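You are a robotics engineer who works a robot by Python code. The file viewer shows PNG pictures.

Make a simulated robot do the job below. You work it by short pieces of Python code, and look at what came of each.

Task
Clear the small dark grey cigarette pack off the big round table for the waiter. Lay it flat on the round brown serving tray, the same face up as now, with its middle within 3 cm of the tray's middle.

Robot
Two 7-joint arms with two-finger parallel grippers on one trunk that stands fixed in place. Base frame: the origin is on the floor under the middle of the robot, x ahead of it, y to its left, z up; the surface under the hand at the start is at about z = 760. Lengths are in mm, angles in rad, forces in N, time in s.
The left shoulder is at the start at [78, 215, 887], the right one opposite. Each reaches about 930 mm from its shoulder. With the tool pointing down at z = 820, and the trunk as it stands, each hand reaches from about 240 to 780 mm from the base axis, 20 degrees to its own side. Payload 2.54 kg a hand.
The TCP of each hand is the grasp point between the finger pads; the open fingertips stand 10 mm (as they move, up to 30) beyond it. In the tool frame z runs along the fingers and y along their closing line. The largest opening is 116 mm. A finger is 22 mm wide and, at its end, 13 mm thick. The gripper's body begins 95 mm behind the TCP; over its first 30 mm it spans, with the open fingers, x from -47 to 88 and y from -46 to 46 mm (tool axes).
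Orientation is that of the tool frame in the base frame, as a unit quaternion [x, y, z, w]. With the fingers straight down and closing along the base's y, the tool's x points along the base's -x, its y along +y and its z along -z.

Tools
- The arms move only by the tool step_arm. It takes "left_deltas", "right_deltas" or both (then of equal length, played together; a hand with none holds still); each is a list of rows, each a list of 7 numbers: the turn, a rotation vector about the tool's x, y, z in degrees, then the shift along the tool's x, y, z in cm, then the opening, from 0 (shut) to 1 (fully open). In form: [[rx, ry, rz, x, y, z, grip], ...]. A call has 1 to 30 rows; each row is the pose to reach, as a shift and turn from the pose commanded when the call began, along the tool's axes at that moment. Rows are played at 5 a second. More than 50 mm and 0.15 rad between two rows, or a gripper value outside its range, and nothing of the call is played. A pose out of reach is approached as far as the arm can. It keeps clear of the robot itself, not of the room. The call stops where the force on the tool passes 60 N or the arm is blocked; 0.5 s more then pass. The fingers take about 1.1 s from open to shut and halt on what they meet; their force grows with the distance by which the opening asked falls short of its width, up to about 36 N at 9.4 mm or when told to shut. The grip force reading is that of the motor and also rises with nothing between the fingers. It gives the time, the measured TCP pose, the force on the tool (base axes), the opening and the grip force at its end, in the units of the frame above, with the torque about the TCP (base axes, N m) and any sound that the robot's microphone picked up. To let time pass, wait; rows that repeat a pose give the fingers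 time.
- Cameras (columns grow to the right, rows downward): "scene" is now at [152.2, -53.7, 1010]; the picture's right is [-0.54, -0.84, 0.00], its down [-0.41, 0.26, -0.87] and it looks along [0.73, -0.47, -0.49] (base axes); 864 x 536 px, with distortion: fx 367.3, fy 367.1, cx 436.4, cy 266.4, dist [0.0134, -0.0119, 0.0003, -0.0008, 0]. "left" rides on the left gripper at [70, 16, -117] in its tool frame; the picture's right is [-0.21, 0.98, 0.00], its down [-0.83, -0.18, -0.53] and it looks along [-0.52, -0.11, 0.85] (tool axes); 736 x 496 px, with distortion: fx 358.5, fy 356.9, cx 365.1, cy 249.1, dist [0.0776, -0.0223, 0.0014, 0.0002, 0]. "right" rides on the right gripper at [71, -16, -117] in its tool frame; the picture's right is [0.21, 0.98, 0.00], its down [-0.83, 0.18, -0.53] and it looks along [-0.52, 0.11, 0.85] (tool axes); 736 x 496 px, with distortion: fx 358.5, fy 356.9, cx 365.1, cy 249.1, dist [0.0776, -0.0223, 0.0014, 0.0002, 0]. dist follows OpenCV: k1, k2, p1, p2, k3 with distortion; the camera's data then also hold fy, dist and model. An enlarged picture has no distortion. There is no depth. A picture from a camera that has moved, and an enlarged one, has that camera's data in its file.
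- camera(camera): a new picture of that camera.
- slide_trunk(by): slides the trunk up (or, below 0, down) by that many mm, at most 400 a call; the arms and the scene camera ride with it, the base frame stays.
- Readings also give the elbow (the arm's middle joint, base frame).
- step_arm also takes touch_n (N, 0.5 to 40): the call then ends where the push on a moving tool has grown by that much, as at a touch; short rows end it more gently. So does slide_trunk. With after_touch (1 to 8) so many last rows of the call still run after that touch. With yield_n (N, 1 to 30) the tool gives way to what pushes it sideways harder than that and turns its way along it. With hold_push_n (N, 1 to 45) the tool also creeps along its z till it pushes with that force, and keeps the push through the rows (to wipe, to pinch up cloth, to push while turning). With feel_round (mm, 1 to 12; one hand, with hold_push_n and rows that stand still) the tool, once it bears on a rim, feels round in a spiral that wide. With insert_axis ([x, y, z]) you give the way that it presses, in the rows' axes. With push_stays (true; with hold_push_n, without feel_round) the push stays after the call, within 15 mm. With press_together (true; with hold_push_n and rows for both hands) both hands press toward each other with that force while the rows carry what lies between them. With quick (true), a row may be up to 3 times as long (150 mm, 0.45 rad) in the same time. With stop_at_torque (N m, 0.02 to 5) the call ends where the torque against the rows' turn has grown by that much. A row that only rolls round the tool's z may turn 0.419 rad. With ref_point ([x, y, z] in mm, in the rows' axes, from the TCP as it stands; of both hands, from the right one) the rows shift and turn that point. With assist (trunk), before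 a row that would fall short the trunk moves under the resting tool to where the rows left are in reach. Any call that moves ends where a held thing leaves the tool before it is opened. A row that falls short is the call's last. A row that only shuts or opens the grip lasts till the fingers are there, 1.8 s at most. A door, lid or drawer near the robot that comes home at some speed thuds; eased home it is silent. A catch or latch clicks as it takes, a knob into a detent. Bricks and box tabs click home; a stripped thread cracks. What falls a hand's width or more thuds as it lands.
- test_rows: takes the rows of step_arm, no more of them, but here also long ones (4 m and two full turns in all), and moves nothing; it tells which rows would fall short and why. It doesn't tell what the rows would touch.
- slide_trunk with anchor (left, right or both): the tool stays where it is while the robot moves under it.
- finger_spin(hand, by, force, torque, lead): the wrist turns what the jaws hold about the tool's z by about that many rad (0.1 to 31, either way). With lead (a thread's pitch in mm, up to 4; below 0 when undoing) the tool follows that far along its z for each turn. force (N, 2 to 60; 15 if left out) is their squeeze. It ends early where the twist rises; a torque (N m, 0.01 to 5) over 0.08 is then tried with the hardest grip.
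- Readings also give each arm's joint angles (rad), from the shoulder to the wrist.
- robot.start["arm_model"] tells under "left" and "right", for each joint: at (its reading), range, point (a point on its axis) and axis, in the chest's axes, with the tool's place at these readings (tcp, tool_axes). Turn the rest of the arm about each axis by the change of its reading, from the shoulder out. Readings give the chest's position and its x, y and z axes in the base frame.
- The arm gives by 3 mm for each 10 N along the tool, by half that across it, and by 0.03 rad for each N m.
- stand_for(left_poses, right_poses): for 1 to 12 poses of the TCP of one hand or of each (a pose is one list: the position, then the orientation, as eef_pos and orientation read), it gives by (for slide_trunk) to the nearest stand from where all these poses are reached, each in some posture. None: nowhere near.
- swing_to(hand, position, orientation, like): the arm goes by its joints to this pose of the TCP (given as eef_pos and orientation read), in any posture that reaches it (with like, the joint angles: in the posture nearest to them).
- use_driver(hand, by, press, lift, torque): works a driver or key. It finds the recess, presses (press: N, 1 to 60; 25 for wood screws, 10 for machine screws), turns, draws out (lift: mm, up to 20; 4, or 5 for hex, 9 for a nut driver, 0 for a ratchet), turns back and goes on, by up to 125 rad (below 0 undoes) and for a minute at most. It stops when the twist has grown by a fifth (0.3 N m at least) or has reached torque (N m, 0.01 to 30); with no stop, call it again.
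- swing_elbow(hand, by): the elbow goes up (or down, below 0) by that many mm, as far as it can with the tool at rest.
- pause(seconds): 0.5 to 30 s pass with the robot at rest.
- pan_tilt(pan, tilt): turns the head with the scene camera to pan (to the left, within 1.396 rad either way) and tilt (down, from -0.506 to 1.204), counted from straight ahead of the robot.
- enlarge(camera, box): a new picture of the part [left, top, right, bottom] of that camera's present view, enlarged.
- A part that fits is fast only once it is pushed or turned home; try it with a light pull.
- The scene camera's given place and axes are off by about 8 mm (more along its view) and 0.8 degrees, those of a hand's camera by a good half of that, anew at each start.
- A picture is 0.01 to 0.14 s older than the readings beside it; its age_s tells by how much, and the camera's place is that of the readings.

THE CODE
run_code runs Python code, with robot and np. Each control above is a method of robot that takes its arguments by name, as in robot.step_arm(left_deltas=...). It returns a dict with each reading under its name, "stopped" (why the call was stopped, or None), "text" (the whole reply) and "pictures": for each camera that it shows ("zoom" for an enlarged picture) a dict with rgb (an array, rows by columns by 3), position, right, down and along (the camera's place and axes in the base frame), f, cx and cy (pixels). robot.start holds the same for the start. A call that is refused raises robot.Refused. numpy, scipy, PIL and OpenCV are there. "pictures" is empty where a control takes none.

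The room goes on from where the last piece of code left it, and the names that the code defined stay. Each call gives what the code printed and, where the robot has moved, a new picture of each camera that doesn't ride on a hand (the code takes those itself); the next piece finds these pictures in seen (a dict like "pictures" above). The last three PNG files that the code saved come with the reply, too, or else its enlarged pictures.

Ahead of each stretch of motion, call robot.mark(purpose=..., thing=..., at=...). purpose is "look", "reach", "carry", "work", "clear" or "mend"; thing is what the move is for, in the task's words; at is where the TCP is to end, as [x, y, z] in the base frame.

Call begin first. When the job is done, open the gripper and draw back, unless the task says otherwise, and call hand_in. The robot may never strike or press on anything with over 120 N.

Request:
begin()

```text
The code runs in /workdir/runs/start0.
t: 0.0
left_eef_pos: [332.2, 24.3, 1066.6]
left_orientation: [-0.001, 1.0, -0.001, 0.0]
left_ft_force: [0.0, -0.5, 0.0]
left_wrist_torque: [0.02, 0.02, 0.0]
left_gripper_width: 116.0
left_gripper_force: 0.1
left_joint angles: [2.431, 0.372, -1.354, 1.545, -0.693, 2.011, -1.663]
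left_elbow: [292.4, 326.1, 1145.7]
right_eef_pos: [353.5, -326.1, 963.0]
right_orientation: [0.0, 1.0, 0.0, 0.001]
right_ft_force: [0.1, 0.1, -0.1]
right_wrist_torque: [-0.02, -0.02, 0.0]
right_gripper_width: 115.9
right_gripper_force: 0.1
right_joint angles: [0.117, 2.215, 0.463, 1.913, -0.745, 1.805, -2.576]
right_elbow: [69.6, -490.9, 1103.9]
trunk travel left (down, up): [-124.0, 165.0]
chest position: [48.4, 1.0, 887.3]
chest axes: [[1.0, 0.0, 0.0], [0.0, 1.0, 0.0], [0.0, 0.0, 1.0]]
head pan, tilt: [-0.569, 0.513]
at 0 s; pictures: scene
```

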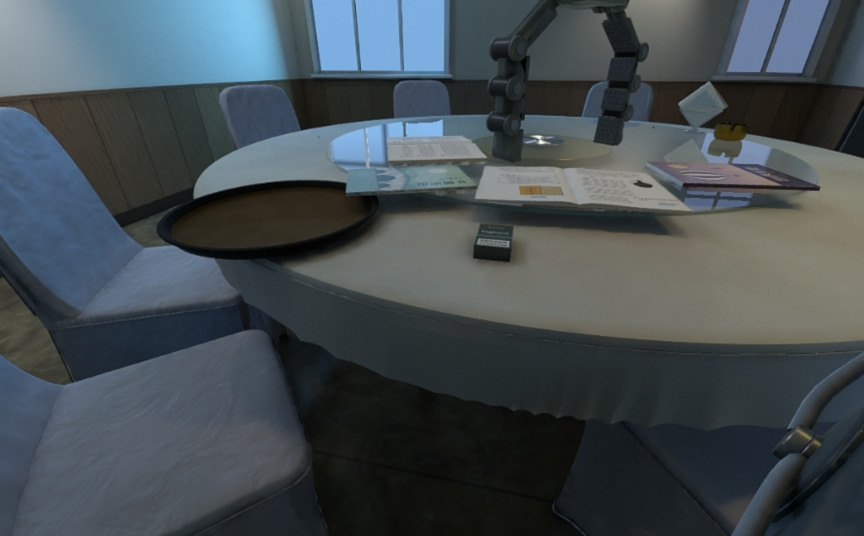

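```python
from PIL import Image
import json
print(robot.start.keys())
print(robot.start['text'])
p=robot.start['pictures']['scene']
print({k:v for k,v in p.items() if k!='rgb'})
z1=robot.enlarge(camera='scene',box=[440,205,550,275])['pictures']
print({k:v for k,v in z1['zoom'].items() if k!='rgb'}, z1['zoom']['rgb'].shape)
Image.fromarray(z1['zoom']['rgb']).save('z1.png')
r0=robot.camera(camera='right')['pictures']['right']
l0=robot.camera(camera='left')['pictures']['left']
Image.fromarray(r0['rgb']).save('r0.png');Image.fromarray(l0['rgb']).save('l0.png')
print({k:v for k,v in r0.items() if k!='rgb'})
print({k:v for k,v in l0.items() if k!='rgb'})
```

```text
dict_keys(['stopped', 'text', 't', 'left_eef_pos', 'left_orientation', 'left_ft_force', 'left_wrist_torque', 'left_gripper_width', 'left_gripper_force', 'left_joint angles', 'left_elbow', 'right_eef_pos', 'right_orientation', 'right_ft_force', 'right_wrist_torque', 'right_gripper_width', 'right_gripper_force', 'right_joint angles', 'right_elbow', 'trunk travel left (down, up)', 'chest position', 'chest axes', 'head pan, tilt', 'pictures', 'arm_model'])
t: 0.0
left_eef_pos: [332.2, 24.3, 1066.6]
left_orientation: [-0.001, 1.0, -0.001, 0.0]
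left_ft_force: [0.0, -0.5, 0.0]
left_wrist_torque: [0.02, 0.02, 0.0]
left_gripper_width: 116.0
left_gripper_force: 0.1
left_joint angles: [2.431, 0.372, -1.354, 1.545, -0.693, 2.011, -1.663]
left_elbow: [292.4, 326.1, 1145.7]
right_eef_pos: [353.5, -326.1, 963.0]
right_orientation: [0.0, 1.0, 0.0, 0.001]
right_ft_force: [0.1, 0.1, -0.1]
right_wrist_torque: [-0.02, -0.02, 0.0]
right_gripper_width: 115.9
right_gripper_force: 0.1
right_joint angles: [0.117, 2.215, 0.463, 1.913, -0.745, 1.805, -2.576]
right_elbow: [69.6, -490.9, 1103.9]
trunk travel left (down, up): [-124.0, 165.0]
chest position: [48.4, 1.0, 887.3]
chest axes: [[1.0, 0.0, 0.0], [0.0, 1.0, 0.0], [0.0, 0.0, 1.0]]
head pan, tilt: [-0.569, 0.513]
{'position': array([ 152.2,  -53.7, 1010. ]), 'right': array([-0.5384, -0.8427,  0.    ]), 'down': array([-0.4131,  0.2639, -0.8716]), 'along': array([ 0.7345, -0.4692, -0.4903]), 'f': 367.3, 'cx': 436.4, 'cy': 266.4, 'fy': 367.1, 'dist': array([ 0.0134, -0.0119,  0.0003, -0.0008,  0.    ]), 'model': 'radial', 'age_s': 0.04}
{'position': array([ 152.2,  -53.7, 1010. ]), 'right': array([-0.5384, -0.8427,  0.    ]), 'down': array([-0.4131,  0.2639, -0.8716]), 'along': array([ 0.7345, -0.4692, -0.4903]), 'f': 2820.2, 'cx': -17.9, 'cy': 471.6, 'age_s': 0.04} (538, 864, 3)
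{'position': array([ 281.5, -340.1, 1080.7]), 'right': array([-0.2151,  0.9766, -0.0018]), 'down': array([0.8256, 0.1828, 0.5339]), 'along': array([ 0.5217,  0.1134, -0.8456]), 'f': 358.5, 'cx': 365.1, 'cy': 249.1, 'fy': 356.9, 'dist': array([ 0.0776, -0.0223,  0.0014,  0.0002,  0.    ]), 'model': 'radial', 'age_s': 0.026}
{'position': array([ 262.5,   40.1, 1183.2]), 'right': array([ 0.2135,  0.9769, -0.0034]), 'down': array([ 0.8264, -0.1786,  0.534 ]), 'along': array([ 0.5211, -0.1168, -0.8455]), 'f': 358.5, 'cx': 365.1, 'cy': 249.1, 'fy': 356.9, 'dist': array([ 0.0776, -0.0223,  0.0014,  0.0002,  0.    ]), 'model': 'radial', 'age_s': 0.025}
at 0 s; pictures: z1.png, r0.png, l0.png
```

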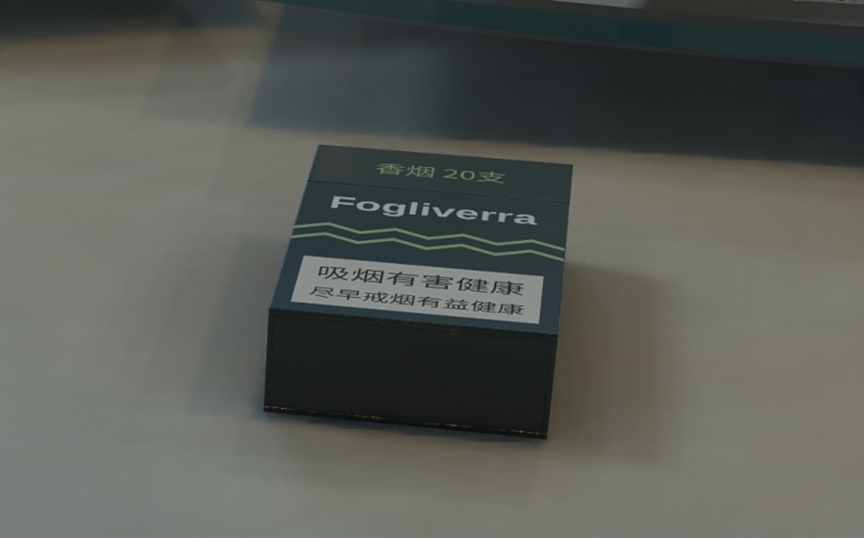

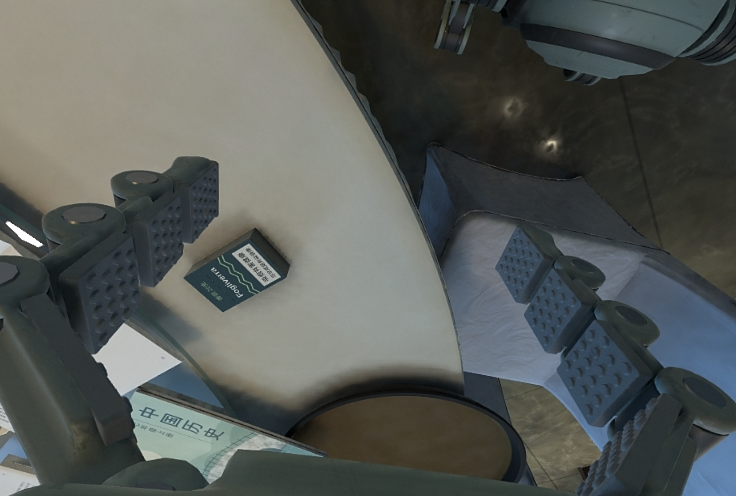

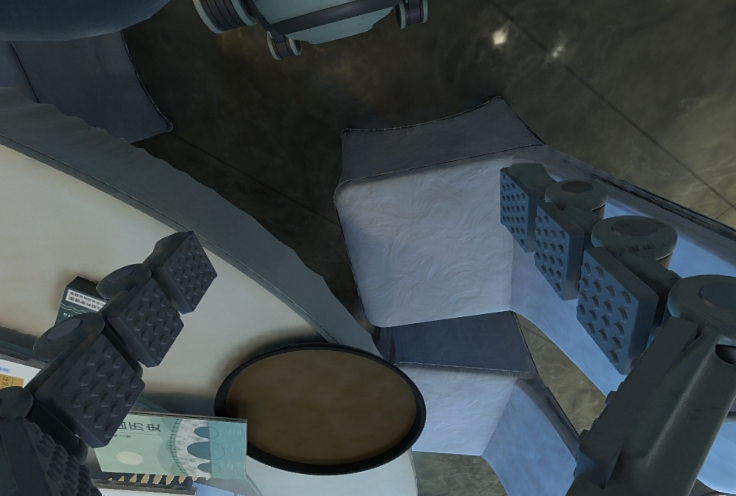

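```python
z2=robot.enlarge(camera='right',box=[165,215,315,325])['pictures']['zoom']
z3=robot.enlarge(camera='scene',box=[140,150,420,290])['pictures']['zoom']
z4=robot.enlarge(camera='left',box=[190,325,450,490])['pictures']['zoom']
z1=z1['zoom']
for n,z in (('z2',z2),('z3',z3),('z4',z4)):
    Image.fromarray(z['rgb']).save(n+'.png'); print(z['rgb'].shape,{k:v for k,v in z.items() if k!='rgb'})
```

```text
(499, 736, 3) {'position': array([ 281.5, -340.1, 1080.7]), 'right': array([-0.2151,  0.9766, -0.0018]), 'down': array([0.8256, 0.1828, 0.5339]), 'along': array([ 0.5217,  0.1134, -0.8456]), 'f': 1627.4, 'cx': 925.7, 'cy': 155.0, 'age_s': 0.026}
(538, 864, 3) {'position': array([ 152.2,  -53.7, 1010. ]), 'right': array([-0.5384, -0.8427,  0.    ]), 'down': array([-0.4131,  0.2639, -0.8716]), 'along': array([ 0.7345, -0.4692, -0.4903]), 'f': 1139.2, 'cx': 914.6, 'cy': 412.5, 'age_s': 0.04}
(499, 736, 3) {'position': array([ 262.5,   40.1, 1183.2]), 'right': array([ 0.2135,  0.9769, -0.0034]), 'down': array([ 0.8264, -0.1786,  0.534 ]), 'along': array([ 0.5211, -0.1168, -0.8455]), 'f': 1031.0, 'cx': 493.7, 'cy': -194.7, 'age_s': 0.025}
at 0 s; pictures: z2.png, z3.png, z4.png
```

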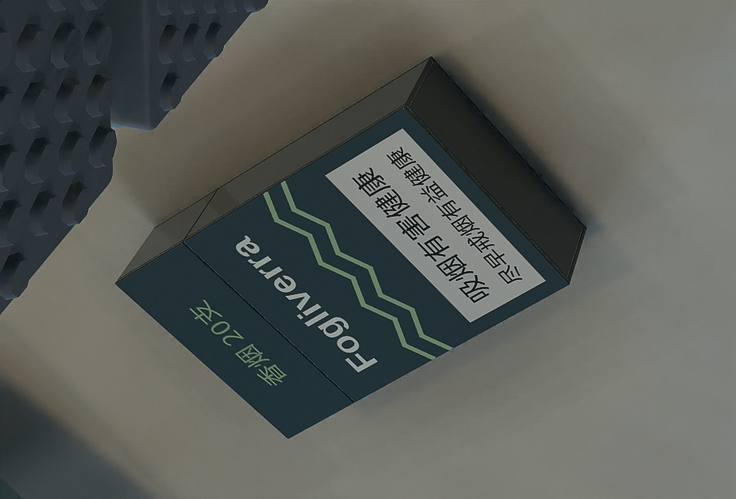

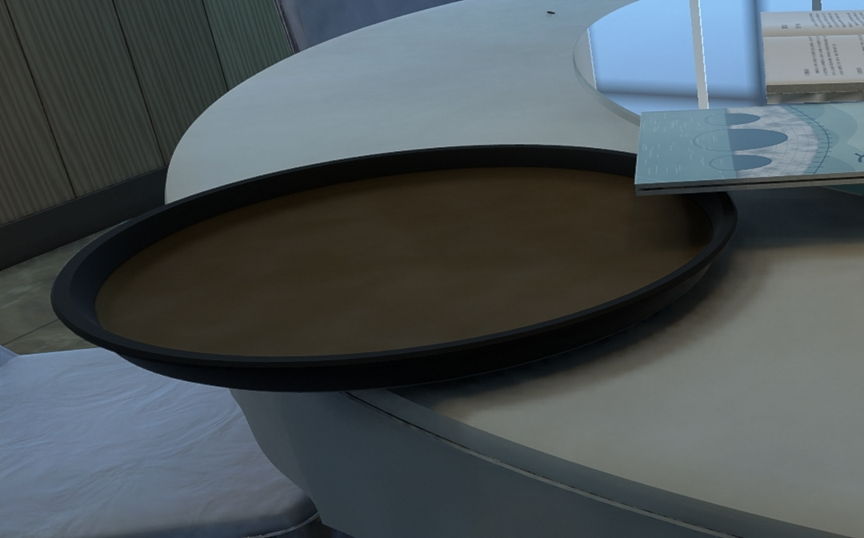

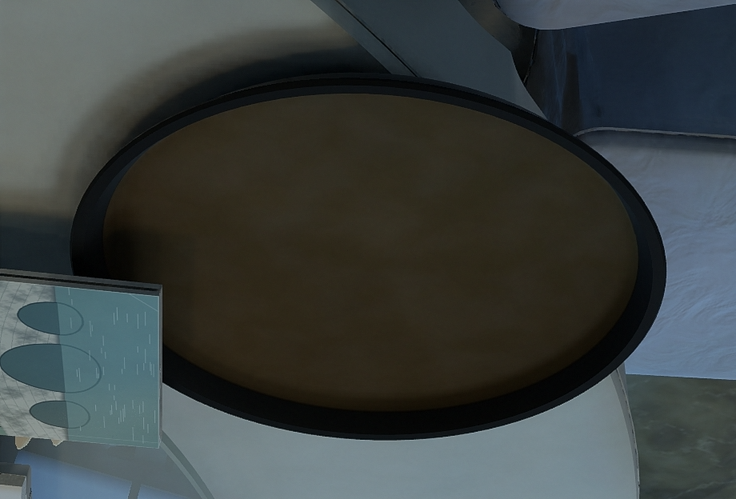

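```python
import cv2
from scipy.optimize import least_squares
from scipy.spatial.transform import Rotation as R
def ray(c,u,v):
    if 'dist' in c:
        K=np.array([[c['f'],0,c['cx']],[0,c['fy'],c['cy']],[0,0,1]])
        x,y=cv2.undistortPoints(np.array([[[u,v]]],float),K,np.array(c['dist']))[0,0]
    else: x,y=(u-c['cx'])/c['f'],(v-c['cy'])/c['f']
    d=x*np.array(c['right'])+y*np.array(c['down'])+np.array(c['along'])
    return np.array(c['position'],float),d/np.linalg.norm(d)
def onz(c,u,v,z):
    o,d=ray(c,u,v); return o+d*(z-o[2])/d[2]
def tri(*obs):
    A=np.zeros((3,3));b=np.zeros(3);rs=[]
    for c,u,v in obs:
        o,d=ray(c,u,v);M=np.eye(3)-np.outer(d,d);A+=M;b+=M@o;rs.append((o,M))
    p=np.linalg.solve(A,b); return p,[np.linalg.norm(M@(p-o)) for o,M in rs]
def proj(c,P):
    d=np.atleast_2d(P)-c['position']
    X=np.stack([d@c['right'],d@c['down'],d@c['along']],1)
    if 'dist' in c:
        K=np.array([[c['f'],0,c['cx']],[0,c['fy'],c['cy']],[0,0,1]])
        return cv2.projectPoints(X,np.zeros(3),np.zeros(3),K,np.array(c['dist']))[0][:,0]
    return np.stack([c['cx']+c['f']*X[:,0]/X[:,2],c['cy']+c['f']*X[:,1]/X[:,2]],1)
np.set_printoptions(precision=1,suppress=True)
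pts={'nl':((270,309),(569,284)),'nr':((558,335),(405,106)),'fr':((573,164),(116,283)),'fl':((319,145),(288,438)),'nlb':((264,411),(586,229)),'nrb':((547,438),(431,57))}
T={}
for k,(a,b) in pts.items():
    T[k],e=tri((z1,*a),(z2,*b)); print(k,T[k],np.array(e), onz(z2,*b,760 if k.endswith('b') else 783), onz(z1,*a,760 if k.endswith('b') else 783))
print(np.linalg.norm(T['nl']-T['nr']),np.linalg.norm(T['fl']-T['fr']),np.linalg.norm(T['nl']-T['fl']),np.linalg.norm(T['nr']-T['fr']))
# tray rim outer
rim4=[(70,250),(85,195),(130,145),(666,265),(650,208),(600,155),(640,342),(560,402),(470,431),(380,440),(290,431),(200,403),(350,80)]
rim3=[(51,298),(70,260),(130,219),(220,187),(330,161),(480,145),(600,148),(738,208),(300,366),(120,344),(520,335),(680,278)]
def circ(P):
    A=np.c_[2*P[:,:2],np.ones(len(P))];s=np.linalg.lstsq(A,(P[:,:2]**2).sum(1),rcond=None)[0]
    r=np.sqrt(s[2]+s[0]**2+s[1]**2);return s[:2],r,np.linalg.norm(P[:,:2]-s[:2],axis=1)-r
for z in (770,780,790,800):
    print(z,circ(np.array([onz(z4,*q,z) for q in rim4])))
    print(z,circ(np.array([onz(z3,*q,z) for q in rim3])))
print('book corner',tri((z3,636,184),(z4,161,293)),tri((z3,641,112),(z4,159,447)))
```

```text
nl [ 537.6 -371.9  763.8] [5.2 5.2] [ 516.7 -372.   783. ] [ 515. -348.  783.]
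nr [ 496.9 -412.6  763.8] [7. 7.] [ 477.1 -410.8  783. ] [ 478.7 -385.1  783. ]
fr [ 567.6 -482.1  758.1] [6.5 6.5] [ 538.8 -472.9  783. ] [ 535.1 -441.1  783. ]
fl [ 608.8 -440.5  758.1] [4.7 4.7] [ 578.2 -434.1  783. ] [ 570.8 -403.8  783. ]
nlb [ 537.1 -371.7  741.4] [5.5 5.5] [ 517.5 -372.2  760. ] [ 517.8 -350.1  760. ]
nrb [ 496.5 -412.4  741.5] [7.1 7.1] [ 478.  -411.2  760. ] [ 481.2 -387.7  760. ]
57.55583643883209 58.549447168790536 99.087535091265 99.31748472920532
770 (array([ 874.5, -180.1]), np.float64(198.04964093912344), array([-0.4, -1.3, -1.8,  0.3,  2.1,  1.4, -1.1, -3. , -1.9,  1. ,  2. ,
        2.3,  0.4]))
770 (array([ 860.7, -154.5]), np.float64(183.36228706339992), array([ 2.8,  3.1,  4. , -0.7, -2.3, -4. , -0.9,  5.6, -2.2, -4. , -3.2,
        1.6]))
780 (array([ 859.6, -174.7]), np.float64(193.2565712164919), array([-0.4, -1.2, -1.7,  0.3,  2. ,  1.4, -1.1, -2.9, -1.9,  0.9,  2. ,
        2.2,  0.3]))
780 (array([ 831.2, -150.3]), np.float64(175.72219176910008), array([ 2.6,  2.9,  3.9, -0.7, -2.2, -3.8, -0.8,  5.4, -2.2, -3.9, -3.1,
        1.6]))
790 (array([ 844.8, -169.4]), np.float64(188.46350149386282), array([-0.4, -1.2, -1.7,  0.3,  2. ,  1.3, -1. , -2.8, -1.8,  0.9,  1.9,
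        2.2,  0.3]))
790 (array([ 801.6, -146.1]), np.float64(168.08209647480032), array([ 2.5,  2.8,  3.7, -0.7, -2.1, -3.7, -0.8,  5.1, -2.1, -3.7, -2.9,
        1.5]))
800 (array([ 830. , -164.1]), np.float64(183.6704317712331), array([-0.4, -1.2, -1.6,  0.3,  1.9,  1.3, -1. , -2.7, -1.8,  0.9,  1.9,
        2.1,  0.3]))
800 (array([ 772.1, -141.9]), np.float64(160.4420011805007), array([ 2.4,  2.7,  3.5, -0.6, -2.1, -3.5, -0.8,  4.9, -2. , -3.5, -2.8,
        1.4]))
book corner (array([ 795.8, -277.2,  802.6]), [np.float64(11.253054989062294), np.float64(11.25305498906207)]) (array([ 971. , -348.1,  799.4]), [np.float64(14.086511811319957), np.float64(14.086511811320042)])
at 0 s; pictures: none, as the robot has not moved
```

```python
np.set_printoptions(precision=3,suppress=True)
print(robot.start['arm_model']['right'])
def Rtool(yaw,tilt):
    R0=R.from_matrix(np.array([[-1,0,0],[0,1,0],[0,0,-1.]]))
    return R.from_euler('z',yaw,degrees=True)*R.from_euler('y',-tilt,degrees=True)*R0
for tilt in (0,10,15,20,25,30,35,40):
    out=[]
    for X in (850,870,890):
        q=Rtool(3,tilt).as_quat()
        r=robot.stand_for(right_poses=[[X,-175,795]+list(q)])
        out.append(r.get('by',r['text']))
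    print(tilt,Rtool(3,tilt).apply([0,0,1]),out)
print(r)
```

```text
{'at': [0.11711, 2.21412, 0.46181, 1.91288, -0.7456, 1.8045, -2.57698], 'range': [[-1.15192, 2.96706], [-0.40143, 2.56563], [-2.56563, 2.56563], [0.03491, 2.51327], [-2.86234, 2.86234], [-2.00713, 2.00713], [-3.00197, 3.00197]], 'point': [[30.0, -150.6, 0.0], [30.0, -215.0, 0.0], [22.6, -299.0, 62.5], [22.4, -489.7, 217.7], [116.2, -446.4, 257.2], [306.2, -326.1, 310.9], [306.3, -326.1, 255.9]], 'axis': [[0.0, -1.0, 0.0], [-0.9932, 0.0, -0.1168], [-0.07, -0.8001, 0.5957], [-0.5262, 0.537, 0.6594], [0.8219, 0.5202, 0.2322], [-0.5347, 0.845, -0.0007], [0.0009, -0.0003, -1.0]], 'slides': [False, False, False, False, False, False, False], 'tcp': [306.4, -326.2, 75.9], 'tool_axes': [[-1.0, 0.0005, -0.0009], [0.0005, 1.0, -0.0003], [0.0009, -0.0003, -1.0]]}
0 [ 0.  0. -1.] [None, None, None]
10 [ 0.173  0.009 -0.985] [None, None, None]
15 [ 0.258  0.014 -0.966] [None, None, None]
20 [ 0.342  0.018 -0.94 ] [None, None, None]
25 [ 0.422  0.022 -0.906] [None, None, None]
30 [ 0.499  0.026 -0.866] [100.0, None, None]
35 [ 0.573  0.03  -0.819] [100.0, None, None]
40 [ 0.642  0.034 -0.766] [100.0, 100.0, None]
{'stopped': None, 'text': 'by: None', 'by': None, 'pictures': {}}
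at 0 s; pictures: scene
```

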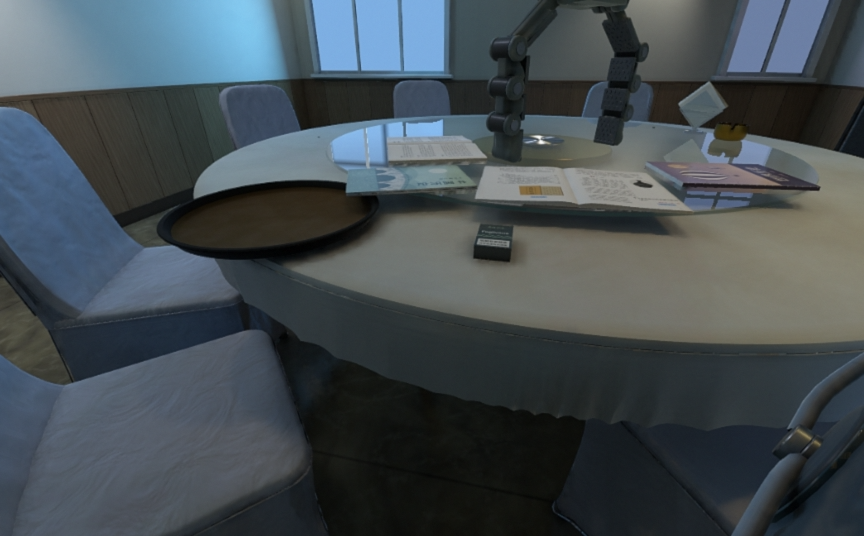

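```python
z5=robot.enlarge(camera='scene',box=[440,0,700,175])['pictures']['zoom']
z6=robot.enlarge(camera='right',box=[270,340,550,496])['pictures']['zoom']
z7=robot.enlarge(camera='left',box=[30,255,150,345])['pictures']['zoom']
for n,z in (('z5',z5),('z6',z6),('z7',z7)):
    Image.fromarray(np.clip(255*(z['rgb']/255.)**0.65,0,255).astype('uint8')).save(n+'.png'); print(z['rgb'].shape,{k:v for k,v in z.items() if k in('f','cx','cy')})
```

```text
(538, 864, 3) {'f': 1124.9, 'cx': 22.0, 'cy': 817.2}
(499, 736, 3) {'f': 960.3, 'cx': 252.0, 'cy': -157.4}
(499, 736, 3) {'f': 2028.8, 'cx': 1865.3, 'cy': -29.9}
at 0 s; pictures: z5.png, z6.png, z7.png
```

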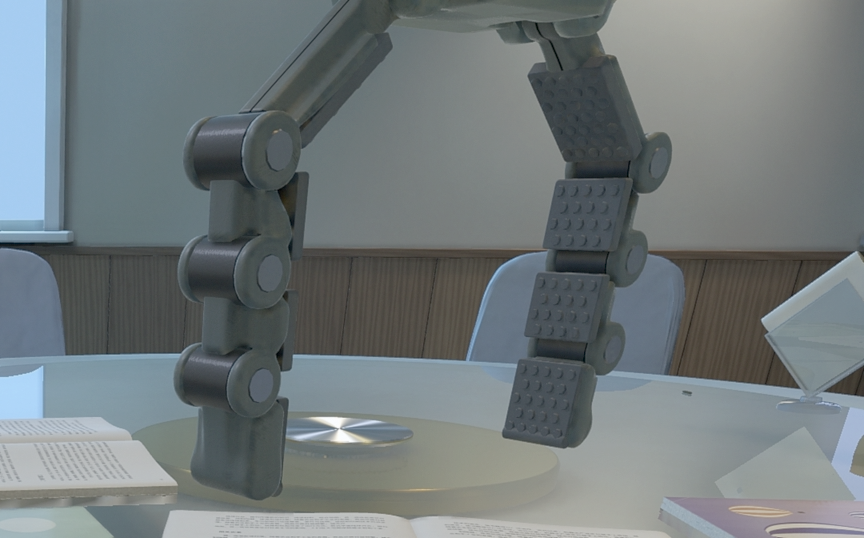

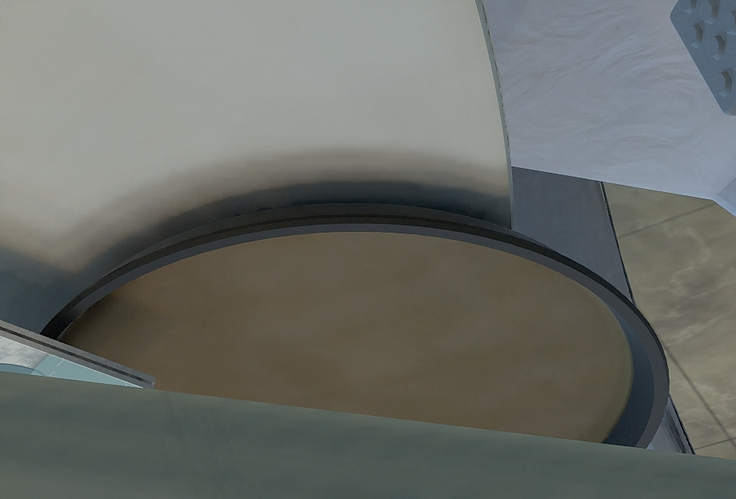

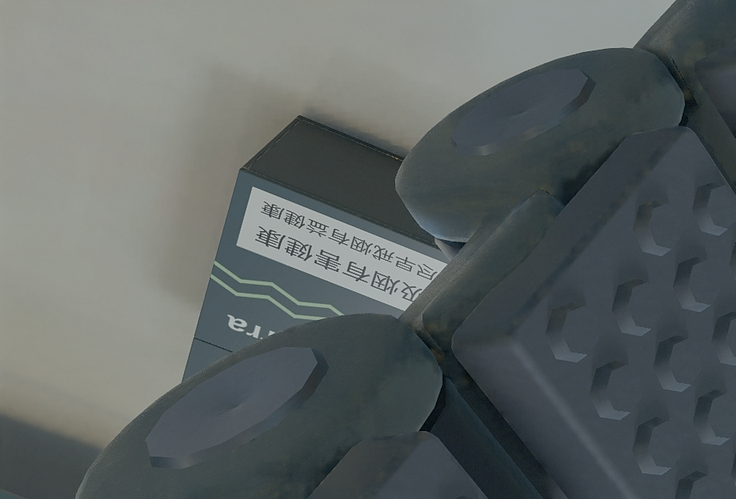

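```python
def sv(z,n,g=0.65): Image.fromarray(np.clip(255*(z['rgb']/255.)**g,0,255).astype('uint8')).save(n+'.png')
z8=robot.enlarge(camera='right',box=[110,140,290,262])['pictures']['zoom']
z9=robot.enlarge(camera='right',box=[460,205,640,327])['pictures']['zoom']
z10=robot.enlarge(camera='scene',box=[480,80,640,175])['pictures']['zoom']
sv(z8,'z8');sv(z9,'z9');sv(z10,'z10')
```

```text
at 0 s; pictures: z8.png, z9.png, z10.png
```

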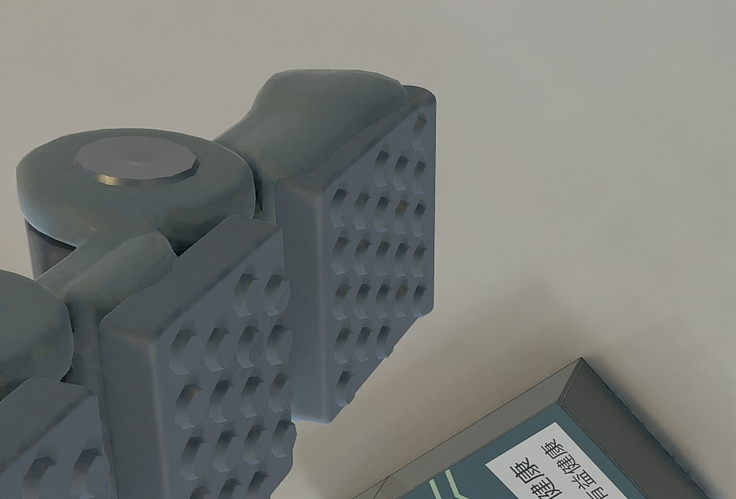

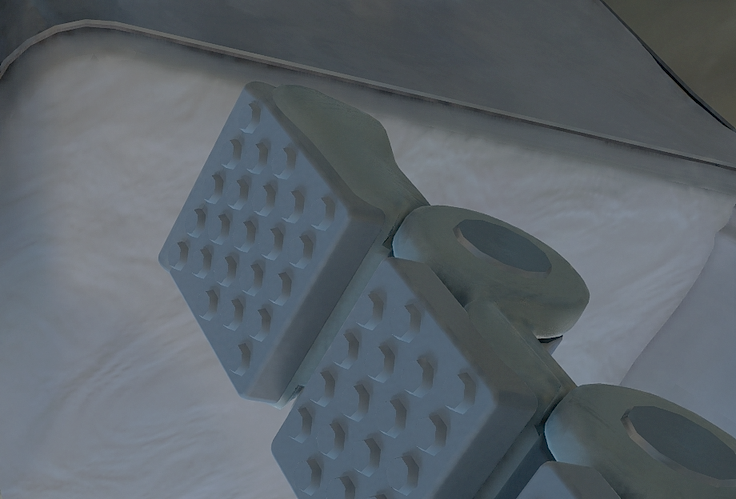

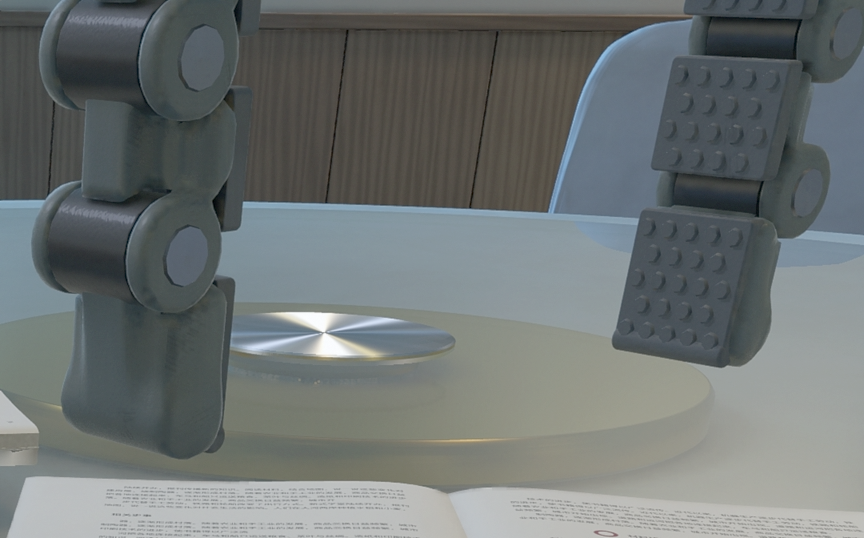

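```python
z11=robot.enlarge(camera='scene',box=[20,250,440,536])['pictures']['zoom']
z12=robot.enlarge(camera='left',box=[270,80,640,400])['pictures']['zoom']
z13=robot.enlarge(camera='right',box=[380,80,700,300])['pictures']['zoom']
sv(z11,'z11',0.5);sv(z12,'z12',0.55);sv(z13,'z13',0.55)
```

```text
at 0 s; pictures: z11.png, z12.png, z13.png
```

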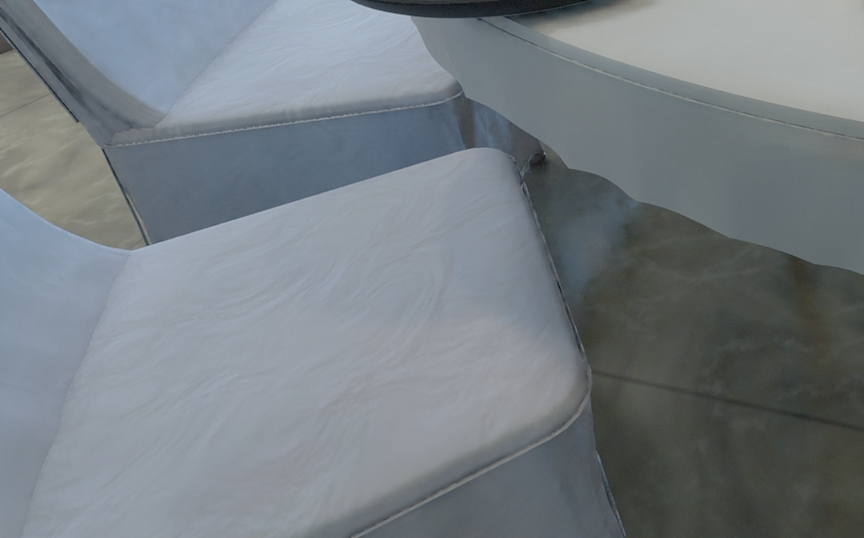

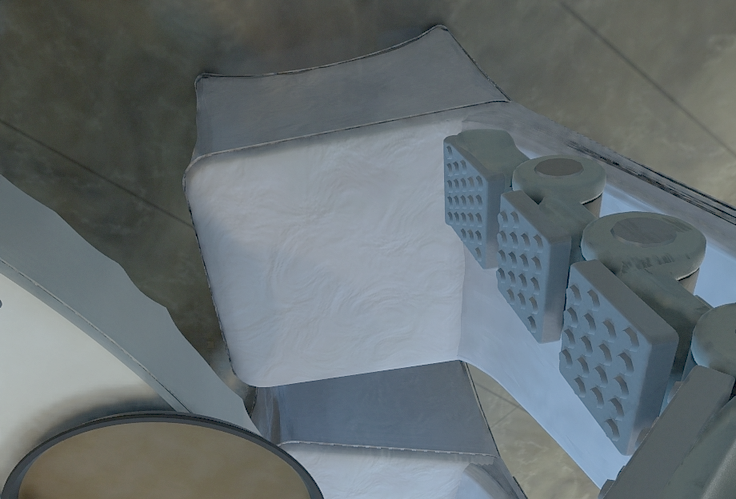

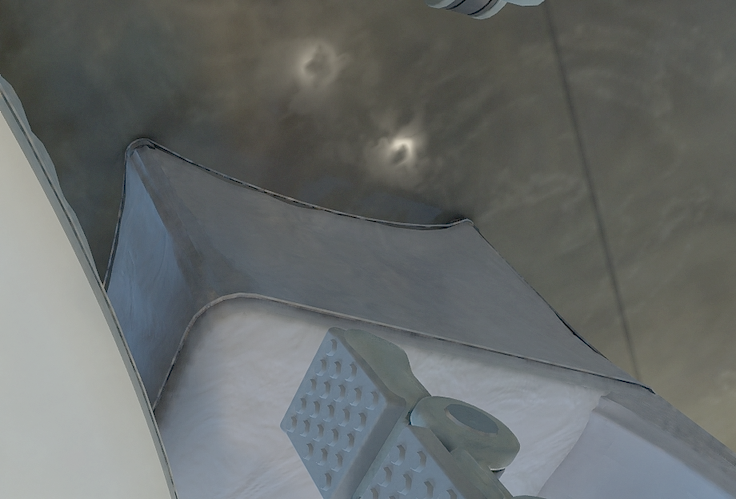

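```python
S=robot.start
def corr(c,d,Rb=None):
    # d: camera-frame rotation (rad) and shift (mm)
    M=np.stack([c['right'],c['down'],c['along']],1)
    M2=M@R.from_rotvec(d[:3]).as_matrix()
    o={k:v for k,v in c.items()}
    o['position']=np.array(c['position'])+M@d[3:6];o['right'],o['down'],o['along']=M2[:,0],M2[:,1],M2[:,2]
    return o
Rr=R.from_quat(S['right_orientation']);Pr=np.array(S['right_eef_pos'])
Rl=R.from_quat(S['left_orientation']);Pl=np.array(S['left_eef_pos'])
sc0=S['pictures']['scene']
ties=[ [('s',z3,636,184),('l',z4,161,293),('r',z6,152,388)],
       [('s',z3,641,112),('l',z4,159,447)],
       [('l',z12,441,25),('r',z13,468,220)],
       [('l',z12,509,100),('r',z13,653,391)],
       [('l',z12,199,76),('r',z13,136,141)],
       [('l',z12,459,359),('s',z11,132,251)],
     ]
rim6=[(42,333),(100,279),(669,390),(660,348),(630,303),(560,256),(650,446)]
X0=np.array([tri(*[o[1:] for o in t])[0] for t in ties])
def packpts(q):
    cx,cy,zb,yaw,L,W,H=q
    a=np.array([np.cos(yaw),np.sin(yaw),0]);b=np.array([-np.sin(yaw),np.cos(yaw),0]);c=np.array([cx,cy,zb]);u=np.array([0,0,H])
    d={'nlb':c-a*L/2+b*W/2,'nrb':c-a*L/2-b*W/2,'flb':c+a*L/2+b*W/2,'frb':c+a*L/2-b*W/2}
    d.update({k[:2]:v+u for k,v in list(d.items())});return d
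packobs=[('s',z1,k,a) for k,(a,b) in pts.items()]+[('r',z2,k,b) for k,(a,b) in pts.items()]+[('l',z7,'nr',(240,169)),('l',z7,'nrb',(300,115)),('r',z2,'frb',(155,228))]
fing=[('r',z8,Rr,Pr,(1,-1,0),(435,95)),('r',z8,Rr,Pr,(-1,-1,0),(433,312)),('r',z8,Rr,Pr,(1,-1,1),(321,190)),('r',z8,Rr,Pr,(-1,-1,1),(328,422)),
('r',z9,Rr,Pr,(1,1,0),(247,84)),('r',z9,Rr,Pr,(-1,1,0),(159,260)),('r',z9,Rr,Pr,(1,1,1),(352,214)),('r',z9,Rr,Pr,(-1,1,1),(241,395)),
('s',z10,Rr,Pr,(-1,-1,1),(641,209)),('s',z10,Rr,Pr,(1,-1,1),(751,220)),('s',z10,Rr,Pr,(-1,-1,0),(612,348)),('s',z10,Rr,Pr,(1,-1,0),(720,366)),('s',z10,Rr,Pr,(1,1,1),(234,279)),('s',z10,Rr,Pr,(1,1,0),(223,447)),
('l',z12,Rl,Pl,(1,1,0),(444,138)),('l',z12,Rl,Pl,(-1,1,0),(446,222)),('l',z12,Rl,Pl,(1,1,1),(488,180)),('l',z12,Rl,Pl,(-1,1,1),(483,267)),
('l',l0,Rl,Pl,(1,-1,0),(193,232)),('l',l0,Rl,Pl,(-1,-1,0),(217,275)),('l',l0,Rl,Pl,(-1,-1,1),(190,311))]
rims=[('l',z4,rim4),('s',z3,rim3),('r',z6,rim6)]
def res(x,show=False):
    D={'s':x[0:6],'r':x[6:12],'l':x[12:18]};q=x[18:25];tr=x[25:29];f=x[29:33];X=x[33:].reshape(-1,3)
    out={}
    out['prior']=np.r_[D['s'][:3]/0.012,D['s'][3:]/np.array([6,6,10]),D['r'][:3]/0.007,D['r'][3:]/4,D['l'][:3]/0.007,D['l'][3:]/4,(q[2]-760)/6,(f[1]-58.5)/1]
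    P=packpts(q)
    out['pack']=np.concatenate([(proj(corr(c,D[k]),P[n])[0]-uv)/1.5 for k,c,n,uv in packobs])
    out['fing']=np.concatenate([(proj(corr(c,D[k]),Pp+Rq.apply([s[0]*f[0],s[1]*f[1],f[2+s[2]]]))[0]-uv)/(c['f']/400) for k,c,Rq,Pp,s,uv in fing])
    out['ties']=np.concatenate([(proj(corr(c,D[k]),X[i])[0]-(u,v))/2 for i,t in enumerate(ties) for k,c,u,v in t])
    th=np.linspace(0,2*np.pi,1441);C=np.c_[tr[0]+tr[3]*np.cos(th),tr[1]+tr[3]*np.sin(th),np.full_like(th,tr[2])]
    rr=[]
    for k,c,ps in rims:
        U=proj(corr(c,D[k]),C)
        for pp in ps:
            i=min(np.argmin(((U-pp)**2).sum(1)),1439);t=U[i+1]-U[i];t/=np.linalg.norm(t);e=pp-U[i];rr.append((t[0]*e[1]-t[1]*e[0])/2.5)
    out['rim']=np.array(rr)
    if show:
        for k,v in out.items():print(k,np.round(v,1))
    return np.concatenate(list(out.values()))
x0=np.r_[np.zeros(18),528,-422,760,-0.785,88,55,22,860,-175,785,190,10,58.5,10,-12,X0.ravel()]
sol=least_squares(res,x0,loss='soft_l1',x_scale='jac');x=sol.x;res(x,True)
sd=np.sqrt(np.diag(np.linalg.inv(sol.jac.T@sol.jac)))
print('cams',x[:18].reshape(3,6));print('pack',x[18:25],sd[18:25]);print('tray',x[25:29],sd[25:29]);print('fing',x[29:33]);print(x[33:].reshape(-1,3))
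```

```text
prior [ 1.1  0.3  0.1  1.6  0.1 -2.   0.6  0.2 -0.5 -0.8  1.7  0.2  0.1  1.1
  0.3  1.5  0.6  0.6 -0.4  1. ]
pack [-0.1 -0.1  0.1  0.3 -0.1  0.5 -0.1 -0.6  0.2 -0.5 -0.1  0.1 -0.1 -0.1
 -0.5  0.4 -0.1  0.   0.   0.1  0.2 -0.3  0.3 -0.3  0.4 -0.  -0.4  0.1
  0.1 -0.2]
fing [-1.4 -0.2 -1.4 -2.8  0.9  0.9  0.9  0.8  0.8  0.1  1.2 -1.1 -1.5 -0.4
 -0.4  1.   0.1 -0.2  0.2  0.2  0.4 -0.3 -0.1 -0.1  0.6 -0.1 -0.9  0.3
  1.1  0.1  0.7 -2.1 -2.5 -0.1 -0.2  2.2 -0.4 -0.5 -0.6 -0.8  4.4  1.1]
ties [ 0.1  0.9 -0.3  0.6  0.3  0.1  0.2 -0.2  0.2 -0.1 -0.1 -0.3 -0.   0.2
 -0.  -0.1 -0.   0.1  0.   0.1  0.  -0.1 -0.2  0.1 -0.1  0.1]
rim [-0.  -0.3 -0.5 -0.1  0.6  0.  -0.2 -0.6 -0.3  0.3  0.4  0.4  0.1  0.6
 -0.2  0.2 -0.4 -0.2 -0.2 -0.   0.3  0.5 -1.5 -0.5 -0.3 -0.4  0.9 -0.
 -0.6  0.1  0.7  0.2]
cams [[  0.013   0.004   0.001   9.485   0.809 -19.909]
 [  0.004   0.001  -0.003  -3.189   6.838   0.754]
 [  0.      0.008   0.002   5.924   2.389   2.518]]
pack [ 537.396 -425.309  757.857   -0.786   88.659   56.181   22.562] [1.867 1.623 3.595 0.003 0.981 0.525 0.302]
tray [ 858.052 -161.963  783.009  190.833] [3.998 1.445 3.603 1.397]
fing [ 10.685  59.527   9.176 -14.252]
[[ 807.028 -280.971  803.14 ]
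 [ 975.88  -349.183  805.223]
 [ 549.571  411.784  -22.13 ]
 [ 557.172  360.028  432.163]
 [ 544.804  -81.709  -19.156]
 [ 989.6    286.99   451.265]]
at 0 s; pictures: none, as the robot has not moved
```

```python
def row(P0,R0,P,Rq,g):
    return list(np.degrees((R0.inv()*Rq).as_rotvec()))+list(R0.inv().apply(np.array(P)-P0)/10)+[g]
for tilt in (25,30,35,40,45):
  for X in (820,835,850):
    rows=[row(Pr,Rr,[490,-380,840],Rtool(-45,tilt),.7),row(Pr,Rr,[520,-408,790],Rtool(-45,tilt),.7),row(Pr,Rr,[530,-390,860],Rtool(-40,tilt),.7),row(Pr,Rr,[X-40,-165,850],Rtool(4,tilt),.7),row(Pr,Rr,[X,-163,792],Rtool(4,tilt),.7)]
    r=robot.test_rows(right_deltas=rows);print(tilt,X,r['text'])
```

```text
25 820 right hand would fall short: row 4, 5 (row 4: joint 1, 2 at its end (1 is at the shoulder); short by 64.0 mm and 0.14 rad; another posture of the arm reaches the last pose; with assist the robot looks for a place from which the rows are in reach)
25 835 right hand would fall short: row 4, 5 (row 4: joint 1, 2 at its end (1 is at the shoulder); short by 77.0 mm and 0.157 rad; another posture of the arm reaches the last pose; with assist the robot looks for a place from which the rows are in reach)
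25 850 right hand would fall short: row 4, 5 (row 4: joint 1, 2 at its end (1 is at the shoulder); short by 91.0 mm and 0.192 rad; another posture of the arm reaches the last pose; with assist the robot looks for a place from which the rows are in reach)
30 820 right hand would fall short: row 4, 5 (row 4: joint 1, 2 at its end (1 is at the shoulder); short by 46.0 mm and 0.105 rad; another posture of the arm reaches the last pose; with assist the robot looks for a place from which the rows are in reach)
30 835 right hand would fall short: row 4, 5 (row 4: joint 1, 2 at its end (1 is at the shoulder); short by 59.0 mm and 0.122 rad; another posture of the arm reaches the last pose; with assist the robot looks for a place from which the rows are in reach)
30 850 right hand would fall short: row 4, 5 (row 4: joint 1, 2 at its end (1 is at the shoulder); short by 75.0 mm and 0.157 rad; another posture of the arm reaches the last pose; with assist the robot looks for a place from which the rows are in reach)
35 820 right hand would fall short: row 4, 5 (row 4: joint 1, 2 at its end (1 is at the shoulder); short by 26.0 mm and 0.052 rad; another posture of the arm reaches the last pose; with assist the robot looks for a place from which the rows are in reach)
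35 835 right hand would fall short: row 4, 5 (row 4: joint 1, 2 at its end (1 is at the shoulder); short by 40.0 mm and 0.087 rad; another posture of the arm reaches the last pose; with assist the robot looks for a place from which the rows are in reach)
35 850 right hand would fall short: row 4, 5 (row 4: joint 1, 2 at its end (1 is at the shoulder); short by 56.0 mm and 0.122 rad; another posture of the arm reaches the last pose; with assist the robot looks for a place from which the rows are in reach)
40 820 right hand would fall short: row 4, 5 (row 4: joint 1, 2 at its end (1 is at the shoulder); short by 9.0 mm and 0.017 rad; another posture of the arm reaches the last pose; with assist the robot looks for a place from which the rows are in reach)
40 835 right hand would fall short: row 4, 5 (row 4: joint 1, 2 at its end (1 is at the shoulder); short by 23.0 mm and 0.052 rad; another posture of the arm reaches the last pose; with assist the robot looks for a place from which the rows are in reach)
40 850 right hand would fall short: row 4, 5 (row 4: joint 1, 2 at its end (1 is at the shoulder); short by 39.0 mm and 0.087 rad; another posture of the arm reaches the last pose; with assist the robot looks for a place from which the rows are in reach)
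45 820 right hand would fall short: row 5 (row 5: joint 1, 2 at its end (1 is at the shoulder); short by 55.0 mm and 0.0 rad; another posture of the arm reaches the last pose; with assist the robot looks for a place from which the rows are in reach)
45 835 right hand would fall short: row 4, 5 (row 4: joint 1, 2 at its end (1 is at the shoulder); short by 8.0 mm and 0.017 rad; another posture of the arm reaches the last pose; with assist the robot looks for a place from which the rows are in reach)
45 850 right hand would fall short: row 4, 5 (row 4: joint 1, 2 at its end (1 is at the shoulder); short by 22.0 mm and 0.035 rad; another posture of the arm reaches the last pose; with assist the robot looks for a place from which the rows are in reach)
at 0 s; pictures: scene
```

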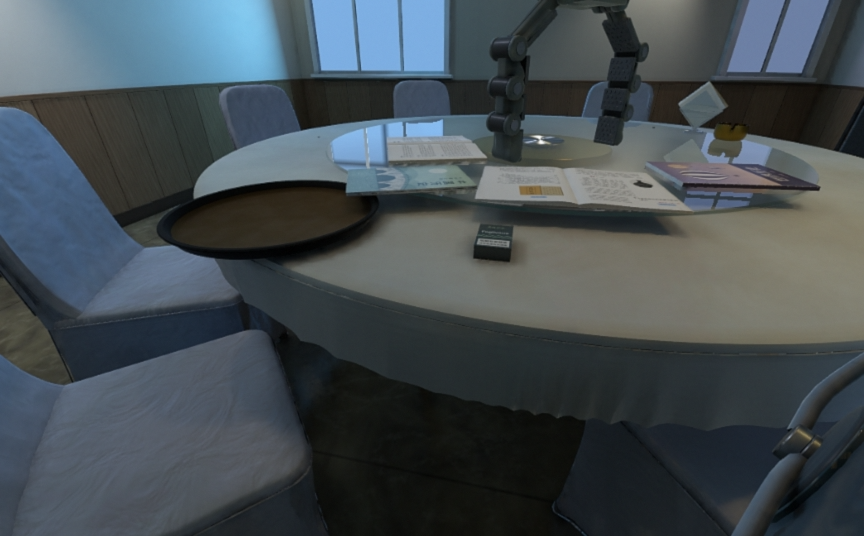

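```python
AM=S['arm_model']['right'];q_at=np.array(AM['at']);RG=np.array(AM['range']);chest=np.array(S['chest position'])
def fk(q):
    Rc=np.eye(3);t=np.zeros(3);P=[]
    for i in range(7):
        p=np.array(AM['point'][i]);P.append(Rc@p+t+chest)
        Ri=R.from_rotvec(np.array(AM['axis'][i])/np.linalg.norm(AM['axis'][i])*(q[i]-q_at[i])).as_matrix()
        t=Rc@(p-Ri@p)+t;Rc=Rc@Ri
    return Rc@np.array(AM['tcp'])+t+chest,R.from_matrix(Rc@np.array(AM['tool_axes']).T),np.array(P)
def ik(P,Rq,q0,w=0.5):
    def f(q):
        p,r,_=fk(q);return np.r_[p-P,300*(r*Rq.inv()).as_rotvec(),w*(q-q0)]
    s=least_squares(f,np.clip(q0,RG[:,0]+.03,RG[:,1]-.03),bounds=(RG[:,0]+.02,RG[:,1]-.02));return s.x,np.linalg.norm(s.fun[:6])
Rg=Rtool(-45,30);Pg=np.array([518,-407,790.]);Ppre=Pg-Rg.apply([0,0,80])
print(Ppre)
rng=np.random.default_rng(0);sols=[]
for i in range(150):
    q0=rng.uniform(RG[:,0],RG[:,1]);q,e=ik(Ppre,Rg,q0)
    if e<0.5 and q[1]<1.57:sols.append(q)
sols.sort(key=lambda q:(np.sign(q[5]),q[0]))
for q in sols[::2]:
    path=[fk(q_at+(q-q_at)*s) for s in np.linspace(0,1,21)]
    TP=np.array([a[0] for a in path]);d=(Ppre-Pr)/np.linalg.norm(Ppre-Pr);dev=np.linalg.norm(np.cross(TP-Pr,d),axis=1).max()
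    print(np.round(q,2),'elbow',np.round(fk(q)[2][3]),'dev %.0f minz %.0f len %.0f'%(dev,TP[:,2].min(),np.linalg.norm(np.diff(TP,axis=0),axis=1).sum()))
```

```text
[ 489.716 -378.716  859.282]
[ 1.82  1.23 -1.3   2.09  1.35 -1.99  1.5 ] elbow [ 209. -537.  927.] dev 301 minz 859 len 856
[ 1.82  1.23 -1.3   2.09  1.35 -1.99  1.5 ] elbow [ 209. -537.  927.] dev 301 minz 859 len 856
[ 1.82  1.23 -1.3   2.09  1.35 -1.99  1.5 ] elbow [ 209. -537.  927.] dev 301 minz 859 len 856
[ 1.82  1.23 -1.3   2.09  1.35 -1.99  1.5 ] elbow [ 209. -537.  927.] dev 301 minz 859 len 856
[ 1.82  1.23 -1.3   2.09  1.35 -1.99  1.5 ] elbow [ 209. -537.  927.] dev 301 minz 859 len 856
[ 1.84  1.23 -1.32  2.09  1.35 -1.98  1.5 ] elbow [ 208. -537.  928.] dev 300 minz 859 len 854
[ 2.17  1.24 -1.69  2.09  1.42 -1.87  1.52] elbow [ 190. -538.  961.] dev 288 minz 859 len 817
[ 2.27  1.23 -1.81  2.09  1.44 -1.83  1.53] elbow [ 185. -537.  971.] dev 284 minz 859 len 805
[ 2.87  1.05 -2.55  2.09  1.62 -1.53  1.54] elbow [ 144. -512. 1060.] dev 260 minz 859 len 757
[ 2.87  1.05 -2.55  2.09  1.62 -1.53  1.54] elbow [ 144. -512. 1060.] dev 260 minz 859 len 757
[ 1.82  1.23 -1.3   2.09 -1.79  1.99 -1.64] elbow [ 209. -537.  926.] dev 127 minz 825 len 352
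[ 1.82  1.23 -1.3   2.09 -1.79  1.99 -1.64] elbow [ 209. -537.  927.] dev 127 minz 825 len 352
[ 1.82  1.23 -1.3   2.09 -1.79  1.99 -1.64] elbow [ 209. -537.  927.] dev 127 minz 825 len 352
[ 2.12  1.24 -1.64  2.09 -1.73  1.89 -1.62] elbow [ 193. -538.  956.] dev 126 minz 819 len 359
[ 2.21  1.23 -1.74  2.09 -1.71  1.86 -1.62] elbow [ 188. -538.  965.] dev 125 minz 817 len 361
[ 2.56  1.18 -2.15  2.09 -1.63  1.72 -1.6 ] elbow [ 168. -532. 1005.] dev 118 minz 810 len 375
[ 2.87  1.05 -2.55  2.09 -1.53  1.53 -1.6 ] elbow [ 144. -512. 1060.] dev 102 minz 805 len 414
at 0 s; pictures: none, as the robot has not moved
```

```python
Ds,Dr,Dl=x[0:6].copy(),x[6:12].copy(),x[12:18].copy()
z14=robot.enlarge(camera='scene',box=[500,320,864,536])['pictures']['zoom']
z15=robot.enlarge(camera='left',box=[0,0,260,175])['pictures']['zoom']
sv(z14,'z14',0.45);sv(z15,'z15',0.45)
def topview(c,z,xr=(200,1200),yr=(-800,200),s=1.0):
    xs=np.arange(xr[1],xr[0],-1/s);ys=np.arange(yr[1],yr[0],-1/s)
    XX,YY=np.meshgrid(xs,ys,indexing='ij');P=np.c_[XX.ravel(),YY.ravel(),np.full(XX.size,z)]
    d=P-c['position'];zz=d@c['along'];a=d@c['right']/zz;b=d@c['down']/zz;r2=a*a+b*b
    if 'dist' in c:
        k1,k2,p1,p2,_=c['dist'];k=1+k1*r2+k2*r2*r2
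        a,b=a*k+2*p1*a*b+p2*(r2+2*a*a),b*k+p1*(r2+2*b*b)+2*p2*a*b
    u=c['cx']+c['f']*a;v=c['cy']+c.get('fy',c['f'])*b;bad=(zz<1)|(r2>2.3);u[bad]=-9;v[bad]=-9
    im=cv2.remap(c['rgb'],u.reshape(XX.shape).astype('f4'),v.reshape(XX.shape).astype('f4'),cv2.INTER_LINEAR)
    im=np.clip(255*(im/255.)**0.6,0,255).astype('uint8')
    for X in range(int(np.ceil(xr[0]/100))*100,xr[1],100):
        cv2.line(im,(0,int((xr[1]-X)*s)),(im.shape[1],int((xr[1]-X)*s)),(255,255,0),1);cv2.putText(im,str(X),(0,int((xr[1]-X)*s)-2),0,0.4,(255,0,0))
    for Y in range(int(np.ceil(yr[0]/100))*100,yr[1],100):
        cv2.line(im,(int((yr[1]-Y)*s),0),(int((yr[1]-Y)*s),im.shape[0]),(255,255,0),1);cv2.putText(im,str(Y),(int((yr[1]-Y)*s)+2,12),0,0.4,(255,0,0))
    return im
Image.fromarray(topview(corr(sc0,Ds),803,s=0.9)).save('tv.png')
```

```text
at 0 s; pictures: z14.png, z15.png, tv.png
```

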